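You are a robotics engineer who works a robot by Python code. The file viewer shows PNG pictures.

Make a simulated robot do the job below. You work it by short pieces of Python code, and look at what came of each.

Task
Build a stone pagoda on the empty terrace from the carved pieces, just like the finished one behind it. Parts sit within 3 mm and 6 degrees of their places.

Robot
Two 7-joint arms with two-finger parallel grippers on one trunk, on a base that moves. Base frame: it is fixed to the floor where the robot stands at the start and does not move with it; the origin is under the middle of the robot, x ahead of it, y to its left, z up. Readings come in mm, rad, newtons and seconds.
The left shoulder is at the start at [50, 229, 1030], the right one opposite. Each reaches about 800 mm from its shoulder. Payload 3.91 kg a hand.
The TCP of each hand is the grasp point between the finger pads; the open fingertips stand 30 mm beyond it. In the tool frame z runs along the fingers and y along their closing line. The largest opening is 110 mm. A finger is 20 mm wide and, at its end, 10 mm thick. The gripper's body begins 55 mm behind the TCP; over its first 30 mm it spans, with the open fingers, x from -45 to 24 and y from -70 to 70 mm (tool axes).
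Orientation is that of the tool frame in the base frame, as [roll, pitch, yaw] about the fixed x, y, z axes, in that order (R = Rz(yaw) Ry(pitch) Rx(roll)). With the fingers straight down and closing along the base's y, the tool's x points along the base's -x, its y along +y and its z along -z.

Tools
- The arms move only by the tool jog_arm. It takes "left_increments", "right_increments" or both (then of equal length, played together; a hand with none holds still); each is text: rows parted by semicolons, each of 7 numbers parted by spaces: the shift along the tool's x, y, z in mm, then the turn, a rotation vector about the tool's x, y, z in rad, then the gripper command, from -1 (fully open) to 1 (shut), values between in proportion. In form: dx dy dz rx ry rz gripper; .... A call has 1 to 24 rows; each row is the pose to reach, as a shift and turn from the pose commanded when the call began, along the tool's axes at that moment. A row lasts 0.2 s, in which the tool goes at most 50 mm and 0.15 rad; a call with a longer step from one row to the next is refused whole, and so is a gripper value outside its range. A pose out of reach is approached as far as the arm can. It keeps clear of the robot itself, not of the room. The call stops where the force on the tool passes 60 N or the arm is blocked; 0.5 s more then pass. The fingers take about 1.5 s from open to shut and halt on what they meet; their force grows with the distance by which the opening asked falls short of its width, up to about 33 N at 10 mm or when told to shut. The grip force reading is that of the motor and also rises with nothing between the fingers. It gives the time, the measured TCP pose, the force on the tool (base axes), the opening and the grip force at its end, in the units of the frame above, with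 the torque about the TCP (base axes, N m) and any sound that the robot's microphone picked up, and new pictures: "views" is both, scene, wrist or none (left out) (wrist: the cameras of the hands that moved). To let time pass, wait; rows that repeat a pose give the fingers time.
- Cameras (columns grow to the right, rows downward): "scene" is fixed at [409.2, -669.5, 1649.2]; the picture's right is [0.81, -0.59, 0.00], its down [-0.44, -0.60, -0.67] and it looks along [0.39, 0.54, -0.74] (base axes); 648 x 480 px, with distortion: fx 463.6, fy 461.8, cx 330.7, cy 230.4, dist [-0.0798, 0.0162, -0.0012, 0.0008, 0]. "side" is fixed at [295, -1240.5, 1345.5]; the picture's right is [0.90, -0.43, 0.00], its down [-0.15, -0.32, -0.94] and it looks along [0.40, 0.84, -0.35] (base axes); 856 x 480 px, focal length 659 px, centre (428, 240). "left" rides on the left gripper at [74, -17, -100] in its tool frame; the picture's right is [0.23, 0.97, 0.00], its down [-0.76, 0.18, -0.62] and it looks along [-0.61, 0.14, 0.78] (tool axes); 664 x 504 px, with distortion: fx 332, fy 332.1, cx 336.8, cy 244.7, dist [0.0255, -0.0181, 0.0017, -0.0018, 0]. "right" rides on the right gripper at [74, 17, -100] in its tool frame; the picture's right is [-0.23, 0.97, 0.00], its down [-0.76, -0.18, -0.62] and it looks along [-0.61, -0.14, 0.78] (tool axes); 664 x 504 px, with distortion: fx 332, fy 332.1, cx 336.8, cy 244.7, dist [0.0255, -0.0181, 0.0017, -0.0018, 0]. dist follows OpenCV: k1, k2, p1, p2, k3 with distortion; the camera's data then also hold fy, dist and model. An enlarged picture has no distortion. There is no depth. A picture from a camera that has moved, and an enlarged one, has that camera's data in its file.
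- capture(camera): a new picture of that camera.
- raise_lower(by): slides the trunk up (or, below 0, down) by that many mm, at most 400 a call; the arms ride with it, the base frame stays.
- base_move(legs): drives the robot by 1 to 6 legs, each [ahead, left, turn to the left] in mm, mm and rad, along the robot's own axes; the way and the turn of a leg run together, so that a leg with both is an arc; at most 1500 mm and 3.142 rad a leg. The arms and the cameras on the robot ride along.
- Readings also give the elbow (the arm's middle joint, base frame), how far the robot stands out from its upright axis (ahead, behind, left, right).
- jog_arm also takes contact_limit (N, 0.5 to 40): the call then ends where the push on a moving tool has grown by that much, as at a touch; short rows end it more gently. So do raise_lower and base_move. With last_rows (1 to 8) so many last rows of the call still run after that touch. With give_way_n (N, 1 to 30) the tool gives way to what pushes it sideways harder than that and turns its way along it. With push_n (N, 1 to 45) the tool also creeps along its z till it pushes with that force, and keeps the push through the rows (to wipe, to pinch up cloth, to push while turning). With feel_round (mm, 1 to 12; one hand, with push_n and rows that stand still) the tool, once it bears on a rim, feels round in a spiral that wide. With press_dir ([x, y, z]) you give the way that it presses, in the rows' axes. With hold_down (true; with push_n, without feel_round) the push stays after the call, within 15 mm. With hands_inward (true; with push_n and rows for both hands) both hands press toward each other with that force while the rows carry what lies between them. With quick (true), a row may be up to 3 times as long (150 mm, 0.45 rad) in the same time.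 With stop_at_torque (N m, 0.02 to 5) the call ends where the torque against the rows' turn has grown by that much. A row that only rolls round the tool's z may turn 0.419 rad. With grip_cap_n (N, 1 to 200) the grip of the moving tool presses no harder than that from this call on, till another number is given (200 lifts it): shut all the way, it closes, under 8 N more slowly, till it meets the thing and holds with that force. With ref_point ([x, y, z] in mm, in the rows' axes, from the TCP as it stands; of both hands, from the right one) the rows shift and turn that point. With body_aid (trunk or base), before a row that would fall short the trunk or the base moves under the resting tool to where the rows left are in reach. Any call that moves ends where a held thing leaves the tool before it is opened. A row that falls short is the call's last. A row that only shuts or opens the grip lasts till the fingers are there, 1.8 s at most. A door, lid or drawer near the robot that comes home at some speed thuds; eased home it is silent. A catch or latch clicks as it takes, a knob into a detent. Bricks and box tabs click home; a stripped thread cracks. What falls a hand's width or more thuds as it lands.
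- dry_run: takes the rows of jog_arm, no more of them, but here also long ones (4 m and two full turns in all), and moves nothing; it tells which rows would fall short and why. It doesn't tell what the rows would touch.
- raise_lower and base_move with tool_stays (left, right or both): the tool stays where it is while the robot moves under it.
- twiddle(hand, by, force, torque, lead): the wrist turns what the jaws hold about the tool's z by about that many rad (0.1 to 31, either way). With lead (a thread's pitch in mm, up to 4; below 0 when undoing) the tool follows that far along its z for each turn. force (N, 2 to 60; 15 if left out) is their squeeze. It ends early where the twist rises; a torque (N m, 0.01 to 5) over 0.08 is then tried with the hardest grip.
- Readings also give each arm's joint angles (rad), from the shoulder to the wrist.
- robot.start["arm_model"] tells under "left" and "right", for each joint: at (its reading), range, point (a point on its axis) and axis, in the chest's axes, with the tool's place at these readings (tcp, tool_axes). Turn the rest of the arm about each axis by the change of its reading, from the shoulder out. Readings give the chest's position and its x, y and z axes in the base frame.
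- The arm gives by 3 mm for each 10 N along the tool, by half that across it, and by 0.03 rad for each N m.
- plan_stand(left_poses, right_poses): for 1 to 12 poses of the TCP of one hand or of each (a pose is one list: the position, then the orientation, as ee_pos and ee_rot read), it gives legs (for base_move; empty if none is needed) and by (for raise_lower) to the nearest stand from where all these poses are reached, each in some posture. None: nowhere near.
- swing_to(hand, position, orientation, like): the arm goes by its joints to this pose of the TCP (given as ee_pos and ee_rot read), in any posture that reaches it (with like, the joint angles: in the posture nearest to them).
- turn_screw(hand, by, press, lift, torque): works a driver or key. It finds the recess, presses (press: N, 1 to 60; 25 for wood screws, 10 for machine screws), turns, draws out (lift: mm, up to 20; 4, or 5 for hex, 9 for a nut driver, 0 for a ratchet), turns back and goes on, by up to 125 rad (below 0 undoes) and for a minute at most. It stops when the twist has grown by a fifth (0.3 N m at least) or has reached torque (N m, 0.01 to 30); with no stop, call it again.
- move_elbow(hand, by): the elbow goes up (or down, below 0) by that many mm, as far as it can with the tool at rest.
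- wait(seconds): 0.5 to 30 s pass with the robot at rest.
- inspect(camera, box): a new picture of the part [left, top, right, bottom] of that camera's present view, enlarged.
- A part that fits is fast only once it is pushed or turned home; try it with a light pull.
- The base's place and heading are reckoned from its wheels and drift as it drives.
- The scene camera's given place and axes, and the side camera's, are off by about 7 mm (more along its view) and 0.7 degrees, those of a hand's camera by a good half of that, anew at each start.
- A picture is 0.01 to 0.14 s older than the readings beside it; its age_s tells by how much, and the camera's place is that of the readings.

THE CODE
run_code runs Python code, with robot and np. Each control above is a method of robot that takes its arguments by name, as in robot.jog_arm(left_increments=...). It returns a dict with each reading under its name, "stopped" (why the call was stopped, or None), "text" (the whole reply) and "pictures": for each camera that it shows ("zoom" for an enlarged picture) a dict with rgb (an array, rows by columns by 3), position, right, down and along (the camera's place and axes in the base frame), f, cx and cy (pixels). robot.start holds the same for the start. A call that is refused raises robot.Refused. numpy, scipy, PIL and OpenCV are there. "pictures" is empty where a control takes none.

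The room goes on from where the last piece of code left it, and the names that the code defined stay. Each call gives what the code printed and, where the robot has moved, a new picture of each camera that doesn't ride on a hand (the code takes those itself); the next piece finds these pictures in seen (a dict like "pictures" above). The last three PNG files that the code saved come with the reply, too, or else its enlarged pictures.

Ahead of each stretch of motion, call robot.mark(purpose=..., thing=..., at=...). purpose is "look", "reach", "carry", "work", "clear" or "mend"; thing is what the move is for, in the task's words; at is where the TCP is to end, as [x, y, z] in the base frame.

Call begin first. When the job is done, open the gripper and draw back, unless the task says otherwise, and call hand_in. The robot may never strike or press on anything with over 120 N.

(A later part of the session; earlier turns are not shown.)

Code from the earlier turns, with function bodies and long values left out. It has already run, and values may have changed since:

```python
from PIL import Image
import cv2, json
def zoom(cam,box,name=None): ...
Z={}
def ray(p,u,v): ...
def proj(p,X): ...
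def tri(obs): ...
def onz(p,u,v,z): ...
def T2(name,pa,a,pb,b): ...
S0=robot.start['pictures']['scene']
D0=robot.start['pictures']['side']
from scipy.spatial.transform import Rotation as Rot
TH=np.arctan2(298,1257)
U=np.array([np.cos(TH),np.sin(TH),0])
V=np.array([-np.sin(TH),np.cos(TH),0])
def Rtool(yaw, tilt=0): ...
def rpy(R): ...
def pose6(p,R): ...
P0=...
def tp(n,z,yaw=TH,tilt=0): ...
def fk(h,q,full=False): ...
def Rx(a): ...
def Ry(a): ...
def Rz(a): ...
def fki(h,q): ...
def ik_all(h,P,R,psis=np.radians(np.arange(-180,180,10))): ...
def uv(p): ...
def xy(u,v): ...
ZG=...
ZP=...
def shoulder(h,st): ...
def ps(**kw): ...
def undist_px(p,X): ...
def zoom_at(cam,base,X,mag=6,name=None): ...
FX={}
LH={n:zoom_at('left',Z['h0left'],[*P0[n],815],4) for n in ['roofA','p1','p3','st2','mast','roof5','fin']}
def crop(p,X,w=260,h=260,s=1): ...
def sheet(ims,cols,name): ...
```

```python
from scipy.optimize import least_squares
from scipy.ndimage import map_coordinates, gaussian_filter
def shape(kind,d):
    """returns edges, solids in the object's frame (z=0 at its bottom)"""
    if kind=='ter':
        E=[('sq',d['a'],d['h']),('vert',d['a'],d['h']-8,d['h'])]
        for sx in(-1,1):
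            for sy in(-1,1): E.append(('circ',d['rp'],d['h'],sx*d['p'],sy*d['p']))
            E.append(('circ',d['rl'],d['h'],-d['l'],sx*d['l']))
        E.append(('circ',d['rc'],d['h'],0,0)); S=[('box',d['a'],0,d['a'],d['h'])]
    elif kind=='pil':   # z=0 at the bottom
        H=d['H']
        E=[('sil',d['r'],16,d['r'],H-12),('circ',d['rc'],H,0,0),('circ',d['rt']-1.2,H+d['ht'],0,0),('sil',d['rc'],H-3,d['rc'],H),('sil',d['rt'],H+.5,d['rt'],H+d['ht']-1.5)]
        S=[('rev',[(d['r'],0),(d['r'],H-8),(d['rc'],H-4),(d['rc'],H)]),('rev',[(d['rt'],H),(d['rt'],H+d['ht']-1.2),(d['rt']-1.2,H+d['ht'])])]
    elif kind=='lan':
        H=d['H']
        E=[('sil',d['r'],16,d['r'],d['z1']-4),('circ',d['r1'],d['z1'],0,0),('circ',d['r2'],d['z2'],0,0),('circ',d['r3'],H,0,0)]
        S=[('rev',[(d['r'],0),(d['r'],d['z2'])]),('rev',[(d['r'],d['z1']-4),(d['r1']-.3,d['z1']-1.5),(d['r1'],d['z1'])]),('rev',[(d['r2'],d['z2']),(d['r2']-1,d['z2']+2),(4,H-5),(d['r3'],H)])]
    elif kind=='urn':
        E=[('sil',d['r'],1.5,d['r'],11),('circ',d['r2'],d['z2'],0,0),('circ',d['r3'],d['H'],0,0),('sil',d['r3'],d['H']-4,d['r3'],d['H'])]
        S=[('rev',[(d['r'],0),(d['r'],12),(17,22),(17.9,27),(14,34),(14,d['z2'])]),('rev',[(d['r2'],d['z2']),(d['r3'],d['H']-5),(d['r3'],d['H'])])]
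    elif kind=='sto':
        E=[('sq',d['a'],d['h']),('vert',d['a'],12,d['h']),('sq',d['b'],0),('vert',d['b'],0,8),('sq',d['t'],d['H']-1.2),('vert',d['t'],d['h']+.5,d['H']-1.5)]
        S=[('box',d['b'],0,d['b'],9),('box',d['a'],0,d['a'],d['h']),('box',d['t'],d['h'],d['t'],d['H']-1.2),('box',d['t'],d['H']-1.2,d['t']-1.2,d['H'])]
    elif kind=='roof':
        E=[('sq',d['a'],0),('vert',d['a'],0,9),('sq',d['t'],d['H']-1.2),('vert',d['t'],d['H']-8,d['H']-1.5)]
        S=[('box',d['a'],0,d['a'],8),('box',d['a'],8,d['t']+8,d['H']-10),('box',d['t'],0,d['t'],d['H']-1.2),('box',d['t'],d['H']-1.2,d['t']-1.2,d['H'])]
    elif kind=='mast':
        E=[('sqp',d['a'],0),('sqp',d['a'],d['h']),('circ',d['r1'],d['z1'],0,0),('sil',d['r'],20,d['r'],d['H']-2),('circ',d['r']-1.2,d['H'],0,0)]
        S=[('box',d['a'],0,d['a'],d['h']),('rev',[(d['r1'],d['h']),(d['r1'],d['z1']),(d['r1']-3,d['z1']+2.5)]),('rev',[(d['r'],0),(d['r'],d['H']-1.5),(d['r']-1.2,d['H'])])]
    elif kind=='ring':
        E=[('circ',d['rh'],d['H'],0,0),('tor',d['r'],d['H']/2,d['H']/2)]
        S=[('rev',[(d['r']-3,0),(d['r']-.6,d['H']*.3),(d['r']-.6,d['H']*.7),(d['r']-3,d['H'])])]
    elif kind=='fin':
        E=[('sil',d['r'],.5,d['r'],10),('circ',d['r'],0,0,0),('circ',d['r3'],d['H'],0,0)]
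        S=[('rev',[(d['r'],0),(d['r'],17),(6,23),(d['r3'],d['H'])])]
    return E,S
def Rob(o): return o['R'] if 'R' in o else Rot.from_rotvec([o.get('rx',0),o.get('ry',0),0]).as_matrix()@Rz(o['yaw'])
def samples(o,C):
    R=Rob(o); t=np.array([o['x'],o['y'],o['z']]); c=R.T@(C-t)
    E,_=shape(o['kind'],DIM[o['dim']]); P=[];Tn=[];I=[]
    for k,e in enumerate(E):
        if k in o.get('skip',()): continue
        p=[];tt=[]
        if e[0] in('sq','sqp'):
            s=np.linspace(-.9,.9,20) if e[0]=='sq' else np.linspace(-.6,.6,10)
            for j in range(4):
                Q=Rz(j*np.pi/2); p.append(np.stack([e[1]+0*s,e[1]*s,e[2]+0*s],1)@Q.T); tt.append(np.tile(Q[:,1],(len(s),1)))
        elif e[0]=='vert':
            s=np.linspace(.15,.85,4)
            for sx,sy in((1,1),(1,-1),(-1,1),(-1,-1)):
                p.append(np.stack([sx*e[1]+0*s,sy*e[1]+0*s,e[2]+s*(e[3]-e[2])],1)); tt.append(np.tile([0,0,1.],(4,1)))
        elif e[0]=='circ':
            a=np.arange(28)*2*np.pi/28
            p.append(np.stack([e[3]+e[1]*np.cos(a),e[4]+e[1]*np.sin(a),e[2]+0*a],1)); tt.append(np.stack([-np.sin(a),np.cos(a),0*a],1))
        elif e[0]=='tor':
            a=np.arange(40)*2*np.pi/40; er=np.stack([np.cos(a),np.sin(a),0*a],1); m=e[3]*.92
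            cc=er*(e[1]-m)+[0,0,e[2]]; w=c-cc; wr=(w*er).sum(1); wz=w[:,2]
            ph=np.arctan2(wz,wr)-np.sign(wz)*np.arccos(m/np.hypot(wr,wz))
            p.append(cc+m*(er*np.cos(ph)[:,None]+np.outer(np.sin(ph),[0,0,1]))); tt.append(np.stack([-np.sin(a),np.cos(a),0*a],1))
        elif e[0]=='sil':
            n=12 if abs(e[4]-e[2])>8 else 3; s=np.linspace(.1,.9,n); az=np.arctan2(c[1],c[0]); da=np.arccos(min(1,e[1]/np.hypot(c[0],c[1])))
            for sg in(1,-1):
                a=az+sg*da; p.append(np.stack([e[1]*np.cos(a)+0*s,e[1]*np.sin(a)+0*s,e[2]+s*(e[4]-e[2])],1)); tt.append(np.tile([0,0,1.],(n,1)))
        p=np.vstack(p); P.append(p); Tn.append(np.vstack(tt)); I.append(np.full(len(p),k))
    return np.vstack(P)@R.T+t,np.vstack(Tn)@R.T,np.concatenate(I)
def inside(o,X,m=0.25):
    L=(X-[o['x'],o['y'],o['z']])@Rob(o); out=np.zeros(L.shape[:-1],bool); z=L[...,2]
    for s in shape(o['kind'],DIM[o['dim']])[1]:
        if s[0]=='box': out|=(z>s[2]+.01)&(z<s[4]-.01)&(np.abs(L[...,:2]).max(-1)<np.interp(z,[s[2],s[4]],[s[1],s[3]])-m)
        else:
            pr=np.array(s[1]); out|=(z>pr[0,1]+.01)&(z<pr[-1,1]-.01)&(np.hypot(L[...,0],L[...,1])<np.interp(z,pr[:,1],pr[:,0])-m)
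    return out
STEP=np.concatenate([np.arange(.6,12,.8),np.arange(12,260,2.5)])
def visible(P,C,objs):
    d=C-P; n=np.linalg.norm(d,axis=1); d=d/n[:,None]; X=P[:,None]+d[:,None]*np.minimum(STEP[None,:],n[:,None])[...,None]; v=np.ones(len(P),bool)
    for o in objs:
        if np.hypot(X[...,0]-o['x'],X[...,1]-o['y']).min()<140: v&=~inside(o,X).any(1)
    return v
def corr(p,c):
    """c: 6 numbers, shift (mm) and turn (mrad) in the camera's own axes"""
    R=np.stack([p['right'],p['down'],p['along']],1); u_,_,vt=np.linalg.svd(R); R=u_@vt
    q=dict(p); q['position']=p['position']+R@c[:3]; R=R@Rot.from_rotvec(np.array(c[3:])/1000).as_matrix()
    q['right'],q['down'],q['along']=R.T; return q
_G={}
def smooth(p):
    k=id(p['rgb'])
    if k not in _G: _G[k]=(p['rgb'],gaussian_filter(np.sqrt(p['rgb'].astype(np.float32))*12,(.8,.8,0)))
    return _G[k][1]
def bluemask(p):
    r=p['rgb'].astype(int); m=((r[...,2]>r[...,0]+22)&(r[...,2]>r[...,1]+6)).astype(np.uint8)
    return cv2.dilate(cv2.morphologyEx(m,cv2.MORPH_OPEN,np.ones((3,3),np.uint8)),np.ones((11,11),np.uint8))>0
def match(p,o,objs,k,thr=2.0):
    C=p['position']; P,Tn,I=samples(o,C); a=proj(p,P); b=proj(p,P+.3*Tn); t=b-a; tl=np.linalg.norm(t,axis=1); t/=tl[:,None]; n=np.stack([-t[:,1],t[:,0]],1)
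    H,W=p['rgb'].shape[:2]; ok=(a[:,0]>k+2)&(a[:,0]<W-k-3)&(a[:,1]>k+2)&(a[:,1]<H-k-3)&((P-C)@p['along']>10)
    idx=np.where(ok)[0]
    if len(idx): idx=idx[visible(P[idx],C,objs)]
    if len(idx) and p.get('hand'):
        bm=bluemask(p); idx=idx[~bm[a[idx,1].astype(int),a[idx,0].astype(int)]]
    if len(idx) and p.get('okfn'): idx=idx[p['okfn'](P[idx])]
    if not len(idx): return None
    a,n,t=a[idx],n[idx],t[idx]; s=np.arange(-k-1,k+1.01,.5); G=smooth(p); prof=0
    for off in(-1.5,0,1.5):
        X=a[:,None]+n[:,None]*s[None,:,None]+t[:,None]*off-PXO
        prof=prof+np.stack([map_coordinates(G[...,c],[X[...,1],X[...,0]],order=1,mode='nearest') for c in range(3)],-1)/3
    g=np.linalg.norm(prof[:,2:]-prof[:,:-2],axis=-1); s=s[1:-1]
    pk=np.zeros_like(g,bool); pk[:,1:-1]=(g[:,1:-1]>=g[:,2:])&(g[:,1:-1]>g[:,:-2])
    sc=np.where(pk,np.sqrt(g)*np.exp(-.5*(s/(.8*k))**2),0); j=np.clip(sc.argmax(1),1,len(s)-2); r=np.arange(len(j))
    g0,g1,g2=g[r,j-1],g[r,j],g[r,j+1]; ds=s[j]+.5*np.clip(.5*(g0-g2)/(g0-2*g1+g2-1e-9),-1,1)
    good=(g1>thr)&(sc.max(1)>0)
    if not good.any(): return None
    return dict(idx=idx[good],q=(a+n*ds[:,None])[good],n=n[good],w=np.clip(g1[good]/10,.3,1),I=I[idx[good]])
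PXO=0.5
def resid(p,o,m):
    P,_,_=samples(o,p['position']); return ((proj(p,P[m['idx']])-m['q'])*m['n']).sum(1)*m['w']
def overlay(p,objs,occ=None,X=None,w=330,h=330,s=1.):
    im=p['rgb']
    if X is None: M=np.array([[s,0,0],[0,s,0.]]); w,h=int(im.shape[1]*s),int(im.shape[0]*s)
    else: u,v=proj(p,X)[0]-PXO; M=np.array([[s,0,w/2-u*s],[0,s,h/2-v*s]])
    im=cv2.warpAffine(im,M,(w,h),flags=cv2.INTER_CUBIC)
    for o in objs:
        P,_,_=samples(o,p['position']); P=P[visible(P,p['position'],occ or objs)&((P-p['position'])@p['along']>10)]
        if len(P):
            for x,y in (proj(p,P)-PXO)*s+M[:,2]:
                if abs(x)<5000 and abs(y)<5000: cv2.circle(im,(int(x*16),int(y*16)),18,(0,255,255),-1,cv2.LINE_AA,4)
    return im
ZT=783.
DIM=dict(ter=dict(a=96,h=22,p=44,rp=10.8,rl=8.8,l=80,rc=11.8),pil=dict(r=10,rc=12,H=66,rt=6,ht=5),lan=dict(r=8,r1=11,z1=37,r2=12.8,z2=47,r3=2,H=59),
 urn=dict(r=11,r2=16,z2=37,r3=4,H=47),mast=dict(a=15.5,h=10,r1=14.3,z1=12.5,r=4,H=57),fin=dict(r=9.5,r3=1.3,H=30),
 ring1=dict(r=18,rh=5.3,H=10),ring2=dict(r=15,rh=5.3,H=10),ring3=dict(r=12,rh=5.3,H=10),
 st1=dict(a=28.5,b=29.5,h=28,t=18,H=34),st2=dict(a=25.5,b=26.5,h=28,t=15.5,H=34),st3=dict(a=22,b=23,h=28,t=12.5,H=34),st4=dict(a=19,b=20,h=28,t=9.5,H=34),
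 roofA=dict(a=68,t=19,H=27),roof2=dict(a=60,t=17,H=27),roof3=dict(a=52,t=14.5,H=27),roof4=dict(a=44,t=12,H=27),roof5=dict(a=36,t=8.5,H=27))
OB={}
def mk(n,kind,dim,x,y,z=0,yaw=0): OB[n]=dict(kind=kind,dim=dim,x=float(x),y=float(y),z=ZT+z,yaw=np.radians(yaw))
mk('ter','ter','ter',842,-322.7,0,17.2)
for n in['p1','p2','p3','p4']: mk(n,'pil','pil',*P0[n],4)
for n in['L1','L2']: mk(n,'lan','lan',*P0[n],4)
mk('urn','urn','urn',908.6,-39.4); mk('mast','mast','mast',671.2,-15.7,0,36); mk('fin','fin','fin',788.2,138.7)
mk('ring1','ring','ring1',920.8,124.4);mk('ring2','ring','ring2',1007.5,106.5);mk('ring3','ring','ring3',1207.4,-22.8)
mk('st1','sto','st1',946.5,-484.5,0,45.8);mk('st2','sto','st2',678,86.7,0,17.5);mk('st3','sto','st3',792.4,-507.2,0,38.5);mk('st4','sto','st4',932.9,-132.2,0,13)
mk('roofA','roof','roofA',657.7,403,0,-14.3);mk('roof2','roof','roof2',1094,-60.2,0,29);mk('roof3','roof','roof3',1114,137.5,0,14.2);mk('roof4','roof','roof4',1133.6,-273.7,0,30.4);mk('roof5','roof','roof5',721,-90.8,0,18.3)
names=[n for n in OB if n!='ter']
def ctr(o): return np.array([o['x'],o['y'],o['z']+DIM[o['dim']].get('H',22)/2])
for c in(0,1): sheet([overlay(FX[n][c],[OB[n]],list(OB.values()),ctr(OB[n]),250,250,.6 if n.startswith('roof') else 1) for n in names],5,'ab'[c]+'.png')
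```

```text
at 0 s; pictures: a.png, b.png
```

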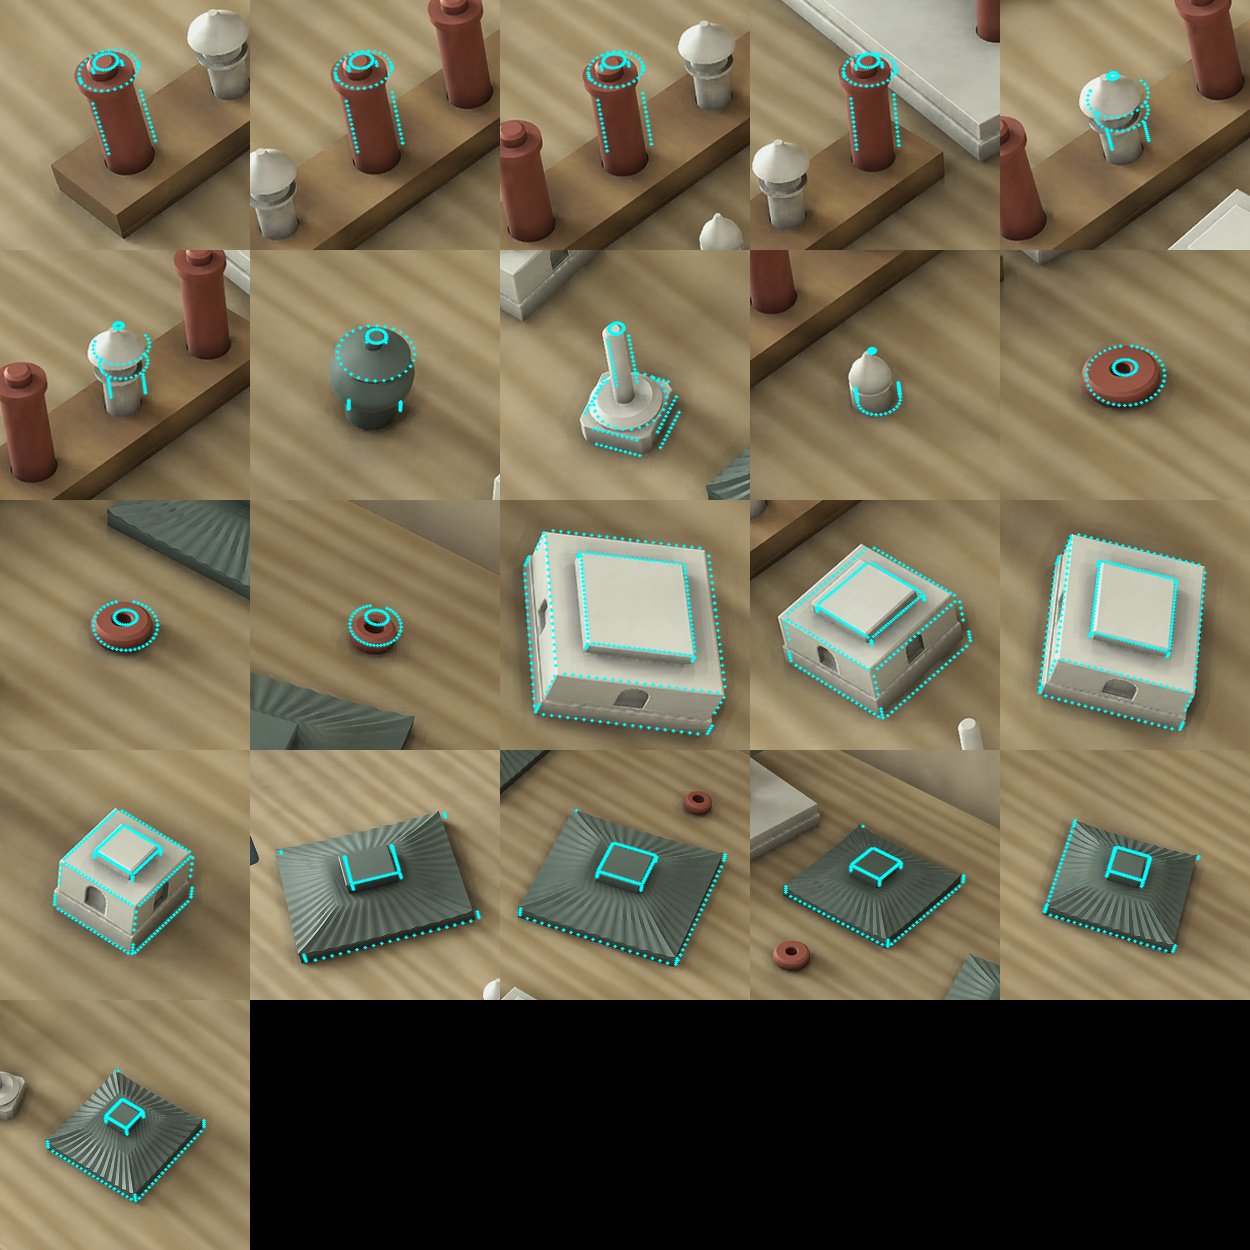

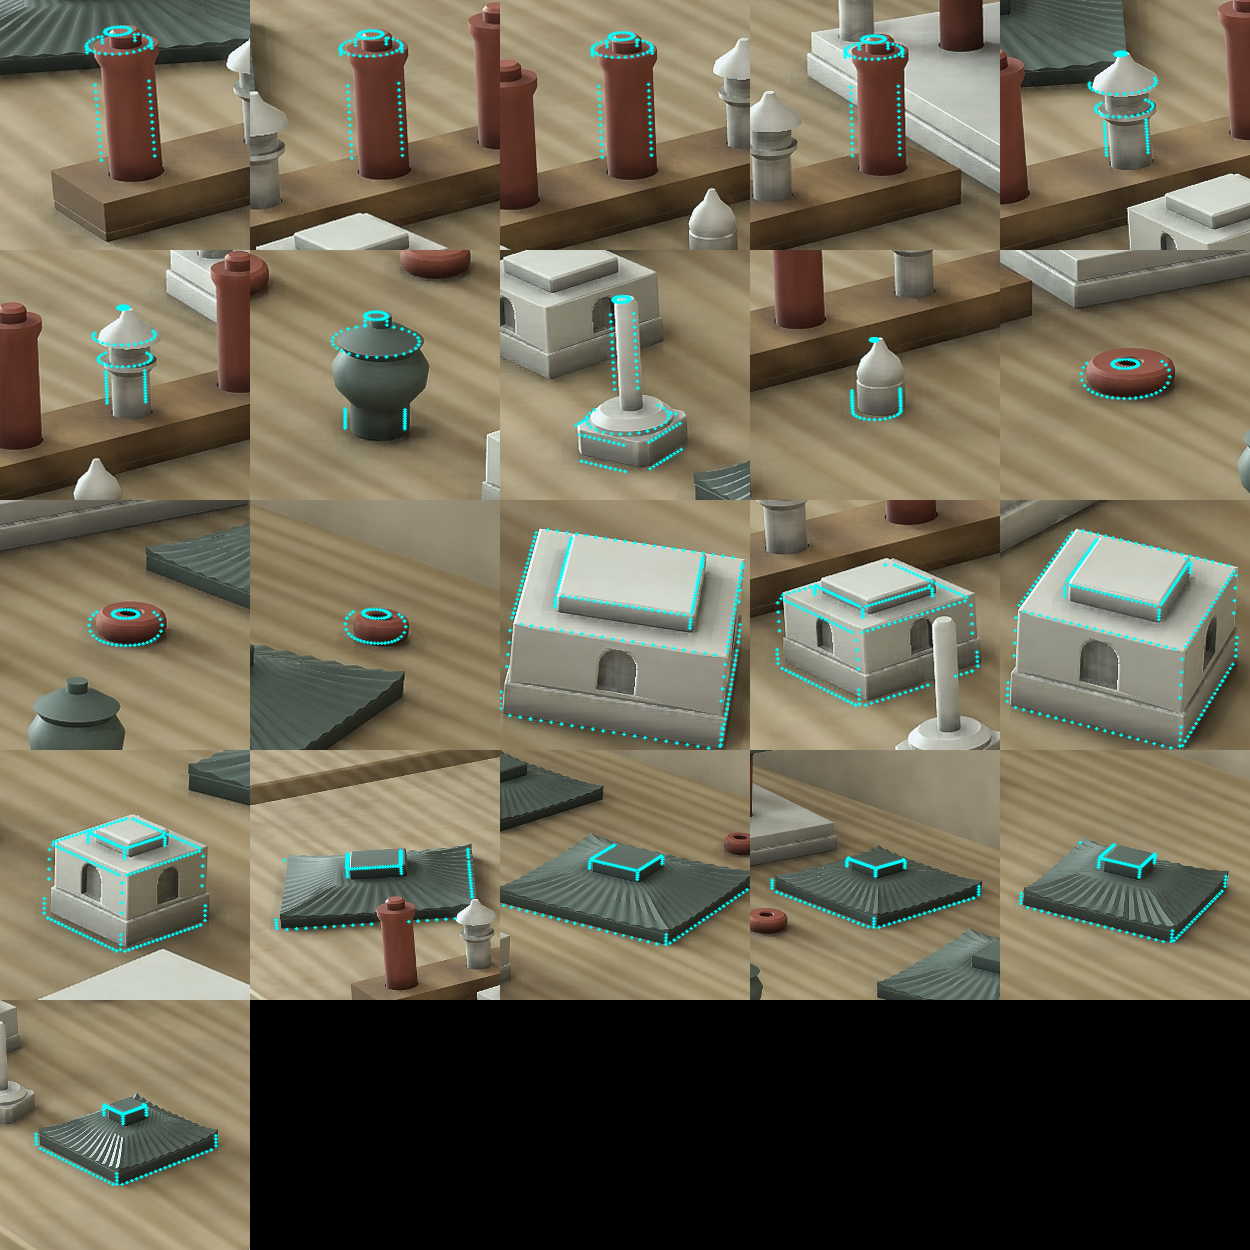

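```python
CC={c:np.zeros(6) for c in['scene','side','left','right']}
VC={}   # per stop: shift (mm) and turn (mrad) of the hand, base axes, about the camera
GL=dict(zt=783.)
def cam(v):
    p=corr(v['p'],CC[v['cam']]); p['hand']=v['cam'] in('left','right')
    if 'okfn' in v: p['okfn']=v['okfn']
    if v.get('stop') is not None:
        c=VC[v['stop']]; R=Rot.from_rotvec(c[3:]/1000).as_matrix(); o=v.get('piv',p['position'])
        p['position']=o+R@(p['position']-o)+c[:3]
        for k in('right','down','along'): p[k]=R@p[k]
    return p
def sync():
    for o in OB.values():
        if 'dz' in o: o['z']=GL['zt']+o['dz']
def solve(terms,vars_,ks=(8,5,3),occ=None,it=3,verbose=True,c0=.7):
    """terms: (view,obj); vars_: (container,key,prior mean or None,sigma,dep(view,obj))"""
    mu=np.array([c[k] if m is None else m for c,k,m,s,d in vars_],float); sg=np.array([v[3] for v in vars_],float)
    for k in ks:
        sync(); T=[]
        for v,o in terms:
            m=match(cam(v),o,occ if occ is not None else v.get('occ',list(OB.values())),k)
            if m is not None: T.append((v,o,m))
        off=np.cumsum([0]+[len(m['idx']) for _,_,m in T])
        for _ in range(it):
            r=np.concatenate([resid(cam(v),o,m) for v,o,m in T]); J=np.zeros((len(r),len(vars_)))
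            for j,(c,key,_m,s,dep) in enumerate(vars_):
                e=1e-4 if key in('yaw','rx','ry') else 1e-2; c[key]+=e; sync()
                for i,(v,o,m) in enumerate(T):
                    if dep(v,o): J[off[i]:off[i+1],j]=(resid(cam(v),o,m)-r[off[i]:off[i+1]])/e
                c[key]-=e
            sync(); sc=max(c0,k/5); w=1/(1+(r/sc)**2)/1.5**2
            x=np.array([c[key] for c,key,*_ in vars_]); Hh=J.T@(J*w[:,None])+np.diag(1/sg**2)
            dx=-np.linalg.solve(Hh,J.T@(w*r)+(x-mu)/sg**2)
            for (c,key,*_),d in zip(vars_,dx): c[key]+=d
            sync()
    r=np.concatenate([resid(cam(v),o,m) for v,o,m in T])
    if verbose: print('n',len(r),'median|r|',np.median(np.abs(r)).round(2),'out',(np.abs(r)>1.5).mean().round(2))
    return T,np.sqrt(np.diag(np.linalg.inv(Hh)))
def v_pose(o,keys=('x','y','yaw'),s=5): 
    if o['kind'] in('pil','lan','urn','ring','fin'): keys=[k for k in keys if k!='yaw']
    for k in keys: o.setdefault(k,0.)
    return [(o,k,None,(.1 if k=='yaw' else .05 if k in('rx','ry') else s),lambda v,oo,o=o:oo is o) for k in keys]
def v_dim(n,s=1.5,keys=None): return [(DIM[n],k,None,s,lambda v,o,n=n:o['dim']==n) for k in (keys or DIM[n])]
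def v_cam(c,st,sr): return [(CC[c],i,0,(st if i<3 else sr),lambda v,o,c=c:v['cam']==c) for i in range(6)]
def v_stop(k,st=.5,sr=1.5,mean=0): return [(VC[k],i,mean,(st if i<3 else sr),lambda v,o,k=k:v.get('stop')==k) for i in range(6)]
for o in OB.values(): o['dz']=o['z']-783
import copy
OB0=OB
FT=[(dict(p=FX[n][c],cam=['scene','side'][c]),OB[n]) for n in OB for c in(0,1)]
VC['L0']=np.zeros(6)
vs=v_cam('scene',4,7)+v_cam('side',4,7)+[(GL,'zt',None,10,lambda v,o:True)]
for o in OB.values(): vs+=v_pose(o)
import time; t0=time.time()
solve(FT,vs,ks=(10,6),it=2); print(time.time()-t0,CC,GL)
for n in DIM: vs+=v_dim(n)
solve(FT,vs,ks=(6,4,3),it=2); print(time.time()-t0,CC,GL)
for n,d in DIM.items(): print(n,{k:round(float(x),2) for k,x in d.items()})
def show(n): o=OB[n]; print(n,np.array([o['x'],o['y'],o['z'],np.degrees(o['yaw'])]))
for n in OB: show(n)
for c in(0,1): sheet([overlay(cam(dict(p=FX[n][c],cam=['scene','side'][c])),[OB[n]],list(OB.values()),ctr(OB[n]),250,250,.6 if n.startswith('roof') else 1) for n in names],5,'ab'[c]+'.png')
```

```text
n 5581 median|r| 0.65 out 0.18
6.7902936935424805 {'scene': array([-3.05, -3.23,  1.38, -6.27,  3.9 ,  2.53]), 'side': array([ 3.57,  1.83, -4.92, -3.6 , -3.43,  1.38]), 'left': array([0., 0., 0., 0., 0., 0.]), 'right': array([0., 0., 0., 0., 0., 0.])} {'zt': np.float64(775.7155405400725)}
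n 5553 median|r| 0.22 out 0.05
14.967123985290527 {'scene': array([-4.72, -3.28,  1.86, -7.09,  5.48,  1.4 ]), 'side': array([ 3.79,  2.41, -4.44, -4.03, -3.58,  0.67]), 'left': array([0., 0., 0., 0., 0., 0.]), 'right': array([0., 0., 0., 0., 0., 0.])} {'zt': np.float64(774.9091756706861)}
ter {'a': 96.27, 'h': 21.64, 'p': 44.15, 'rp': 10.48, 'rl': 8.47, 'l': 80.29, 'rc': 11.46}
pil {'r': 9.71, 'rc': 11.96, 'H': 64.17, 'rt': 5.7, 'ht': 6.09}
lan {'r': 8.08, 'r1': 10.9, 'z1': 35.2, 'r2': 13.06, 'z2': 44.3, 'r3': 1.96, 'H': 57.28}
urn {'r': 11.0, 'r2': 15.95, 'z2': 35.98, 'r3': 3.91, 'H': 45.98}
mast {'a': 15.11, 'h': 9.49, 'r1': 14.56, 'z1': 11.81, 'r': 4.05, 'H': 55.98}
fin {'r': 9.55, 'r3': 0.39, 'H': 29.54}
ring1 {'r': 18.74, 'rh': 4.37, 'H': 9.69}
ring2 {'r': 15.1, 'rh': 4.31, 'H': 9.77}
ring3 {'r': 11.65, 'rh': 4.46, 'H': 9.93}
st1 {'a': 28.61, 'b': 29.45, 'h': 27.81, 't': 18.43, 'H': 34.08}
st2 {'a': 25.6, 'b': 26.15, 'h': 27.71, 't': 15.36, 'H': 34.27}
st3 {'a': 22.23, 'b': 23.09, 'h': 27.66, 't': 12.44, 'H': 34.04}
st4 {'a': 19.07, 'b': 19.75, 'h': 27.69, 't': 9.36, 'H': 34.22}
roofA {'a': 68.26, 't': 19.26, 'H': 27.06}
roof2 {'a': 60.1, 't': 16.79, 'H': 26.02}
roof3 {'a': 51.97, 't': 14.07, 'H': 26.39}
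roof4 {'a': 44.1, 't': 10.98, 'H': 26.15}
roof5 {'a': 35.99, 't': 7.85, 'H': 26.12}
ter [ 843.19 -322.82  774.91   17.05]
p1 [614.22 170.27 778.91   0.  ]
p2 [723.79 195.22 778.91   0.  ]
p3 [778.45 207.76 778.91   0.  ]
p4 [887.91 232.61 778.91   0.  ]
L1 [668.65 182.62 778.91   0.  ]
L2 [832.96 220.13 778.91   0.  ]
urn [909.66 -38.68 774.91   0.  ]
mast [671.09 -13.13 774.91  37.79]
fin [788.04 139.91 774.91   0.  ]
ring1 [920.36 123.4  774.91   0.  ]
ring2 [1007.14  104.57  774.91    0.  ]
ring3 [1204.23  -29.45  774.91    0.  ]
st1 [ 947.66 -486.2   774.91   46.4 ]
st2 [678.01  89.97 774.91  18.81]
st3 [ 793.31 -508.42  774.91   39.02]
st4 [ 934.52 -131.66  774.91   13.48]
roofA [656.45 402.89 774.91 -14.28]
roof2 [1093.98  -61.21  774.91   29.09]
roof3 [1113.31  135.37  774.91   14.47]
roof4 [1134.4  -275.15  774.91   30.4 ]
roof5 [720.81 -90.29 774.91  18.09]
at 0 s; pictures: a.png, b.png
```

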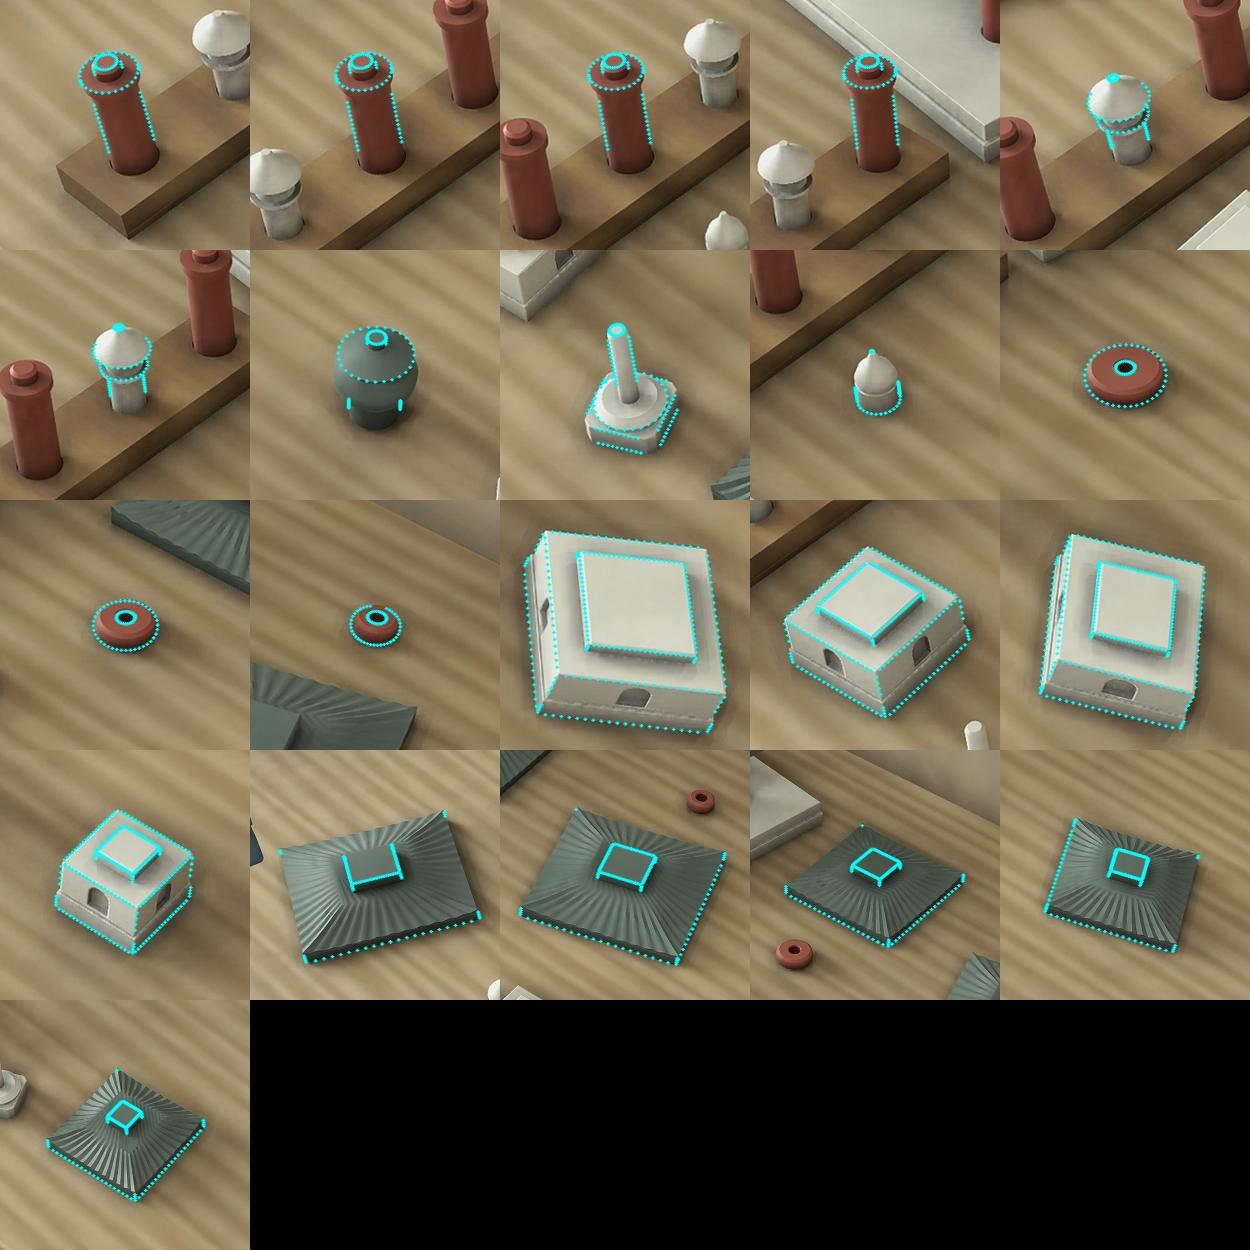

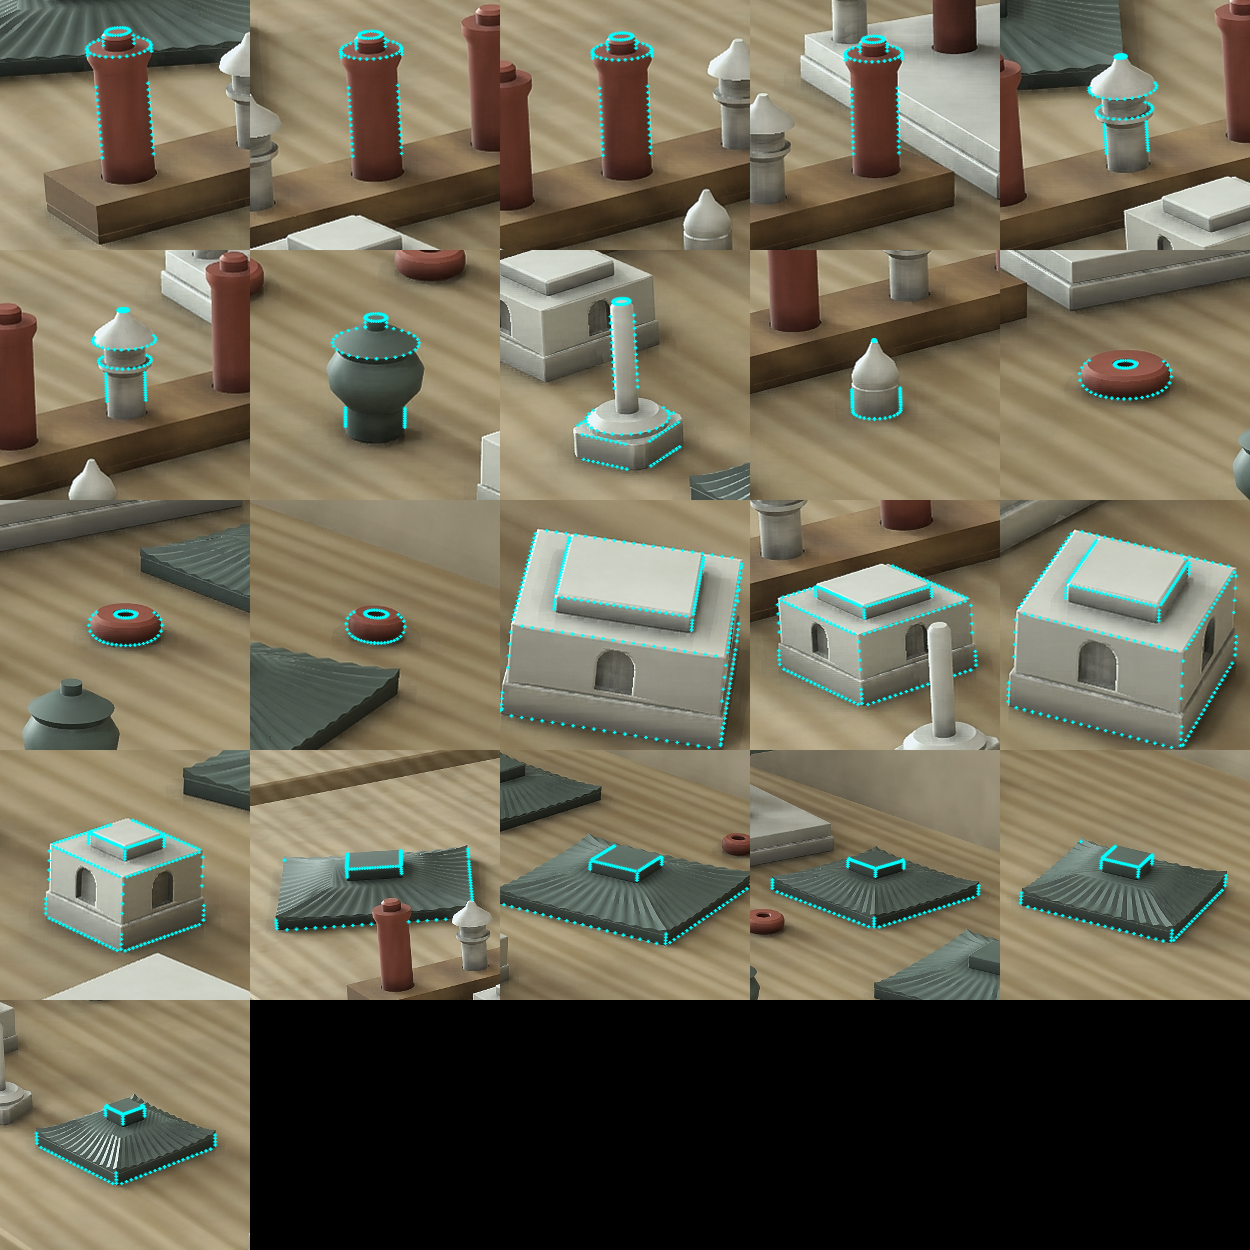

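```python
def tcp(r,h): return np.array(r[h+'_ee_pos'],float),Rot.from_euler('xyz',r[h+'_ee_rot']).as_matrix()
Pl,Rl=tcp(robot.start,'left'); Pr,Rr=tcp(robot.start,'right')
def mark_pts(p,pts,im=None):
    im=(p['rgb'].copy() if im is None else im)
    for x,y in proj(p,pts)-PXO: cv2.drawMarker(im,(int(round(x)),int(round(y))),(0,255,255),cv2.MARKER_CROSS,7,1)
    return im
def tips(P,R,w): return np.array([P+R@[x,s*(w/2+y),30] for s in(-1,1) for x in(-10,10) for y in(0,10)])
FG={}
for h,(P,R) in dict(left=(Pl,Rl),right=(Pr,Rr)).items():
    for s in(-1,1): FG[h,s]=zoom_at(h,Z['h0'+h],P+R@[0,s*58,18],4)
sheet([mark_pts(FG[h,s],tips(*((Pl,Rl) if h=='left' else (Pr,Rr)),110)) for h in('left','right') for s in(-1,1)],2,'a.png')
FG['sc']=zoom_at('scene',S0,Pl+[0,0,-10],5); FG['sd']=zoom_at('side',D0,Pl+[0,0,-10],6)
FG['scr']=zoom_at('scene',S0,Pr+[0,0,-10],4); FG['sdr']=zoom_at('side',D0,Pr+[0,0,-10],6)
sheet([mark_pts(corr(FG['sc'],CC['scene']),tips(Pl,Rl,110)),mark_pts(corr(FG['scr'],CC['scene']),tips(Pr,Rr,110))],2,'b.png')
sheet([mark_pts(corr(FG['sd'],CC['side']),tips(Pl,Rl,110)),mark_pts(corr(FG['sdr'],CC['side']),tips(Pr,Rr,110))],1,'c.png')
```

```text
at 0 s; pictures: a.png, b.png, c.png
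```

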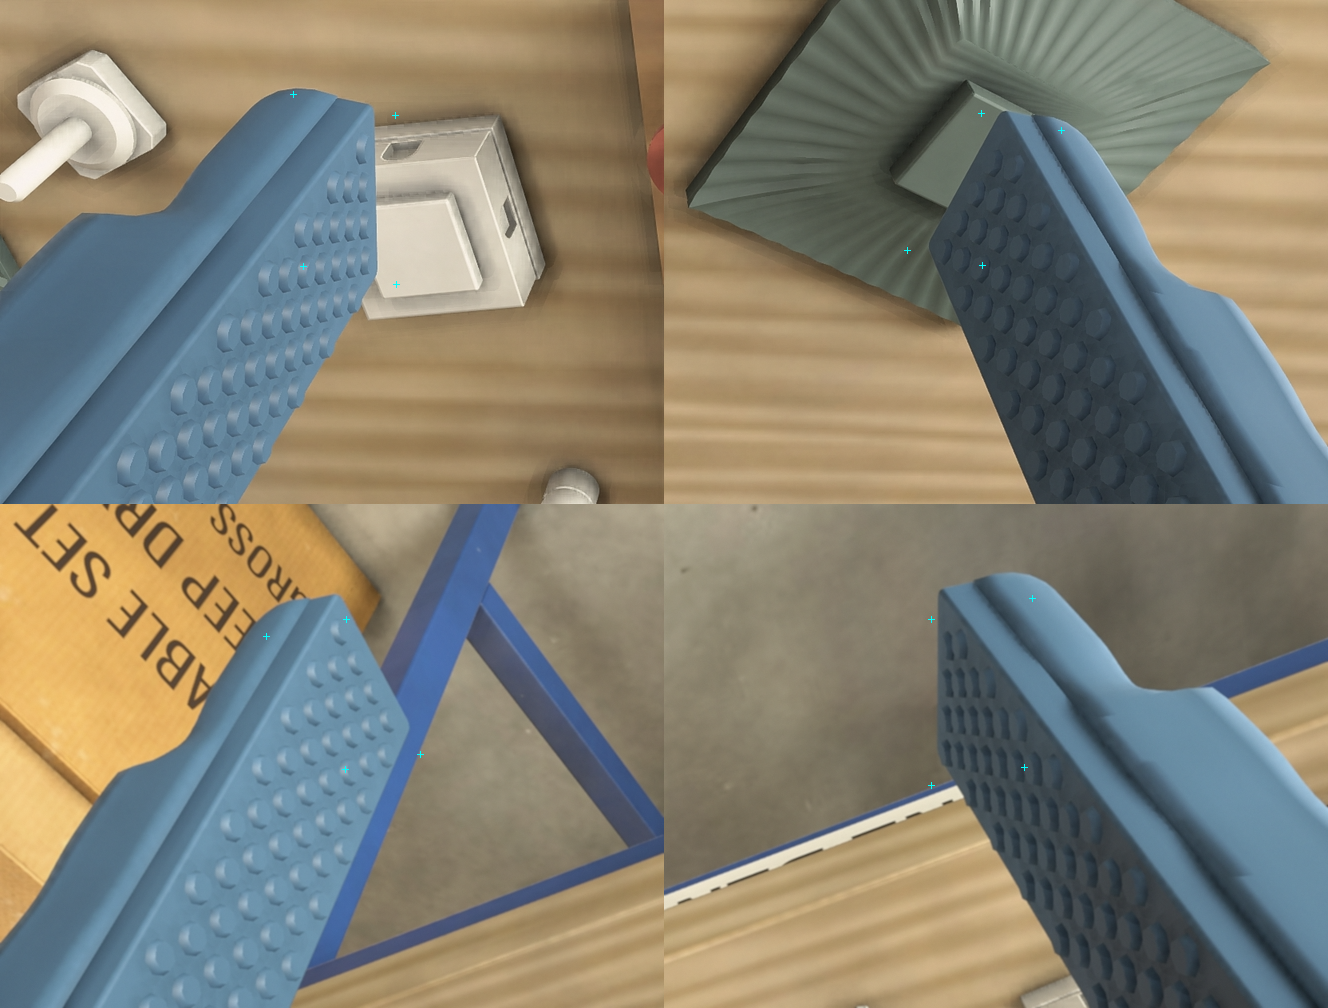

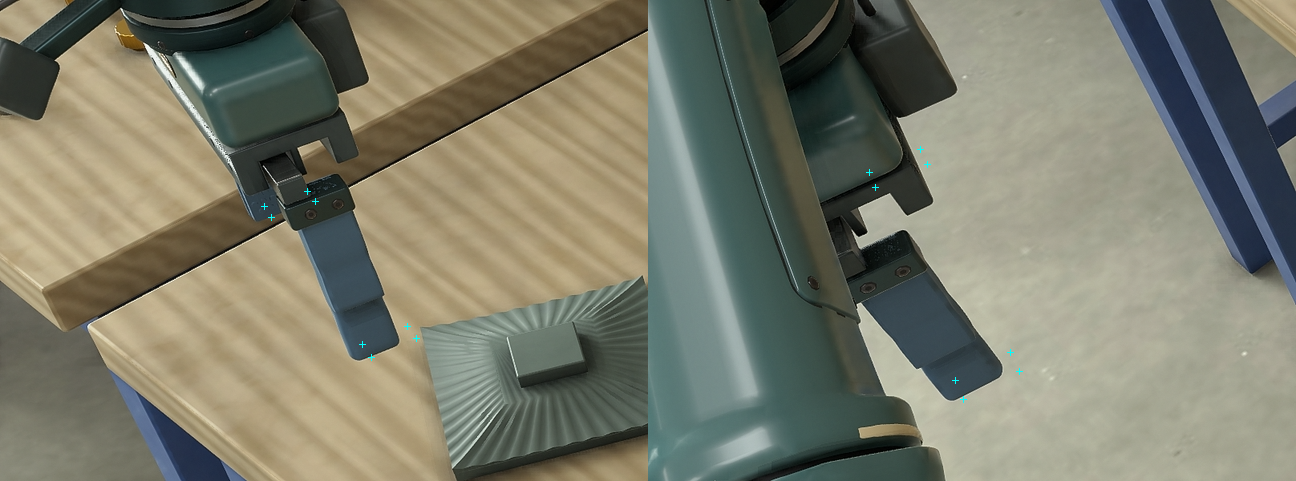

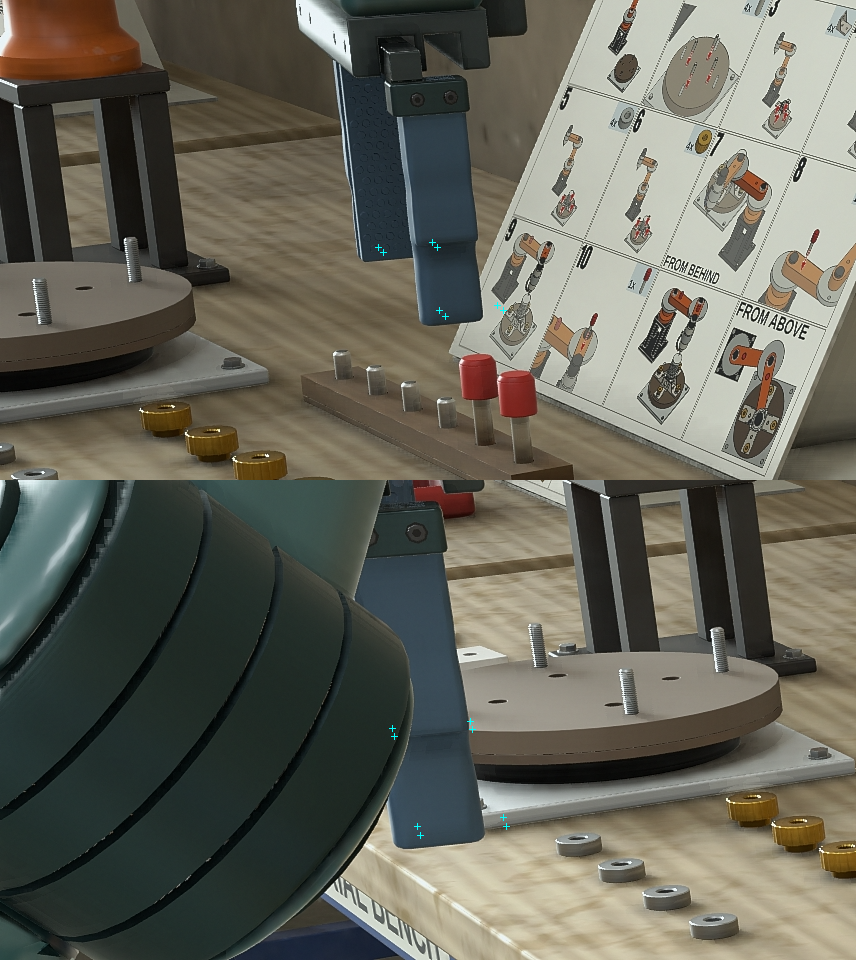

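```python
def solve(terms,vars_,ks=(8,5,3),occ=None,it=3,verbose=True,c0=.7,extra=None,T0=()):
    mu=np.array([c[k] if m is None else m for c,k,m,s,d in vars_],float); sg=np.array([v[3] for v in vars_],float)
    for k in ks:
        sync(); T=list(T0)
        for v,o in terms:
            m=match(cam(v),o,occ if occ is not None else v.get('occ',list(OB.values())),k)
            if m is not None: T.append((v,o,m))
        off=np.cumsum([0]+[len(m['idx']) for _,_,m in T])
        for _ in range(it):
            r=np.concatenate([resid(cam(v),o,m) for v,o,m in T]); J=np.zeros((len(r),len(vars_)))
            re=extra() if extra else np.zeros(0); Je=np.zeros((len(re),len(vars_)))
            for j,(c,key,_m,s,dep) in enumerate(vars_):
                e=1e-4 if key in('yaw','rx','ry') else 1e-2; c[key]+=e; sync()
                for i,(v,o,m) in enumerate(T):
                    if dep(v,o): J[off[i]:off[i+1],j]=(resid(cam(v),o,m)-r[off[i]:off[i+1]])/e
                if extra: Je[:,j]=(extra()-re)/e
                c[key]-=e
            sync(); sc=max(c0,k/5); w=1/(1+(r/sc)**2)/1.5**2
            x=np.array([c[key] for c,key,*_ in vars_]); Hh=J.T@(J*w[:,None])+np.diag(1/sg**2)+Je.T@Je
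            dx=-np.linalg.solve(Hh,J.T@(w*r)+(x-mu)/sg**2+Je.T@re)
            for (c,key,*_),d in zip(vars_,dx): c[key]+=d
            sync()
    r=np.concatenate([resid(cam(v),o,m) for v,o,m in T])
    if verbose: print('n',len(r),'median|r|',np.median(np.abs(r)).round(2),'out',(np.abs(r)>1.5).mean().round(2))
    return T,np.sqrt(np.diag(np.linalg.inv(Hh)))
GL.update(rec=.6,fx=9.6,fz=29.6)
def ex_hand():
    out=[]
    for h,s,a,b in[('left',-1,(374,107),(376,275)),('left',1,(340,112),(266,243)),('right',-1,(338,92),(409,226)),('right',1,(275,88),(275,256))]:
        P,R=(Pl,Rl) if h=='left' else (Pr,Rr); p=corr(FG[h,s],CC[h])
        X=[P+R@[x*GL['fx'],s*(55+GL['rec']),GL['fz']] for x in(1,-1)]
        out.append(((proj(p,X)-[a,b]-PXO)/2.).ravel())
    return np.concatenate(out)
def ex_fix():
    out=[]
    for k,c,P,R,x,q in[('sd','side',Pl,Rl,(0,-63,30),(452,323)),('sd','side',Pl,Rl,(9.6,55.5,30),(360,261)),('sdr','side',Pr,Rr,(0,-63,30),(440,366)),('sc','scene',Pl,Rl,(0,-63,29),(377,354)),('scr','scene',Pr,Rr,(0,-63,29),(327,389))]:
        out.append((proj(corr(FG[k],CC[c]),P+R@x)[0]-q)/3.)
    return np.concatenate(out)
ex_all=lambda:np.concatenate([ex_hand(),ex_fix()])
no=lambda v,o:False
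vg=[(GL,'rec',.6,.4,no),(GL,'fx',9.6,.3,no),(GL,'fz',29.6,.3,no)]
vs=v_cam('scene',5,8)+v_cam('side',5,8)+v_cam('left',2.5,4.5)+v_cam('right',2.5,4.5)+[(GL,'zt',None,10,lambda v,o:True)]+vg
for o in OB.values(): vs+=v_pose(o,s=20)
solve(FT,vs,ks=(4,),it=3,extra=ex_all); print(CC,GL,ex_all().round(1))
HT=[(dict(p=LH[n],cam='left',stop='L0'),OB[m]) for n,m in[('roofA','roofA'),('p1','p1'),('p1','L1'),('p3','p2'),('p3','p3'),('st2','st2'),('mast','mast'),('roof5','roof5'),('fin','fin')]]
sheet([overlay(cam(v),[o],list(OB.values()),ctr(o),330,330,.6 if o['kind']=='roof' else 1) for v,o in HT],3,'a.png')
```

```text
n 5563 median|r| 0.22 out 0.06
{'scene': array([-1.18, -6.29, -0.07, -7.2 ,  8.76,  4.75]), 'side': array([ 4.96, -0.59, -6.11, -4.05,  0.76,  2.27]), 'left': array([-0.36,  0.02,  3.8 , -1.99, -0.49,  3.67]), 'right': array([ 0.31,  2.9 ,  0.19, -0.56, -0.3 , -3.2 ])} {'zt': np.float64(778.3025166385494), 'rec': np.float64(0.8184423105767443), 'fx': np.float64(9.655012215171576), 'fz': np.float64(29.581268084463638)} [-0.1 -0.4  0.5  0.1 -0.2 -1.  -0.3  1.5 -0.1  0.5 -0.  -0.1  0.3  0.9 -0.2 -1.3 -0.  -0.1  0.8  0.3  0.  -0.7 -0.4 -0.1  0.3  0.7]
at 0 s; pictures: a.png
```

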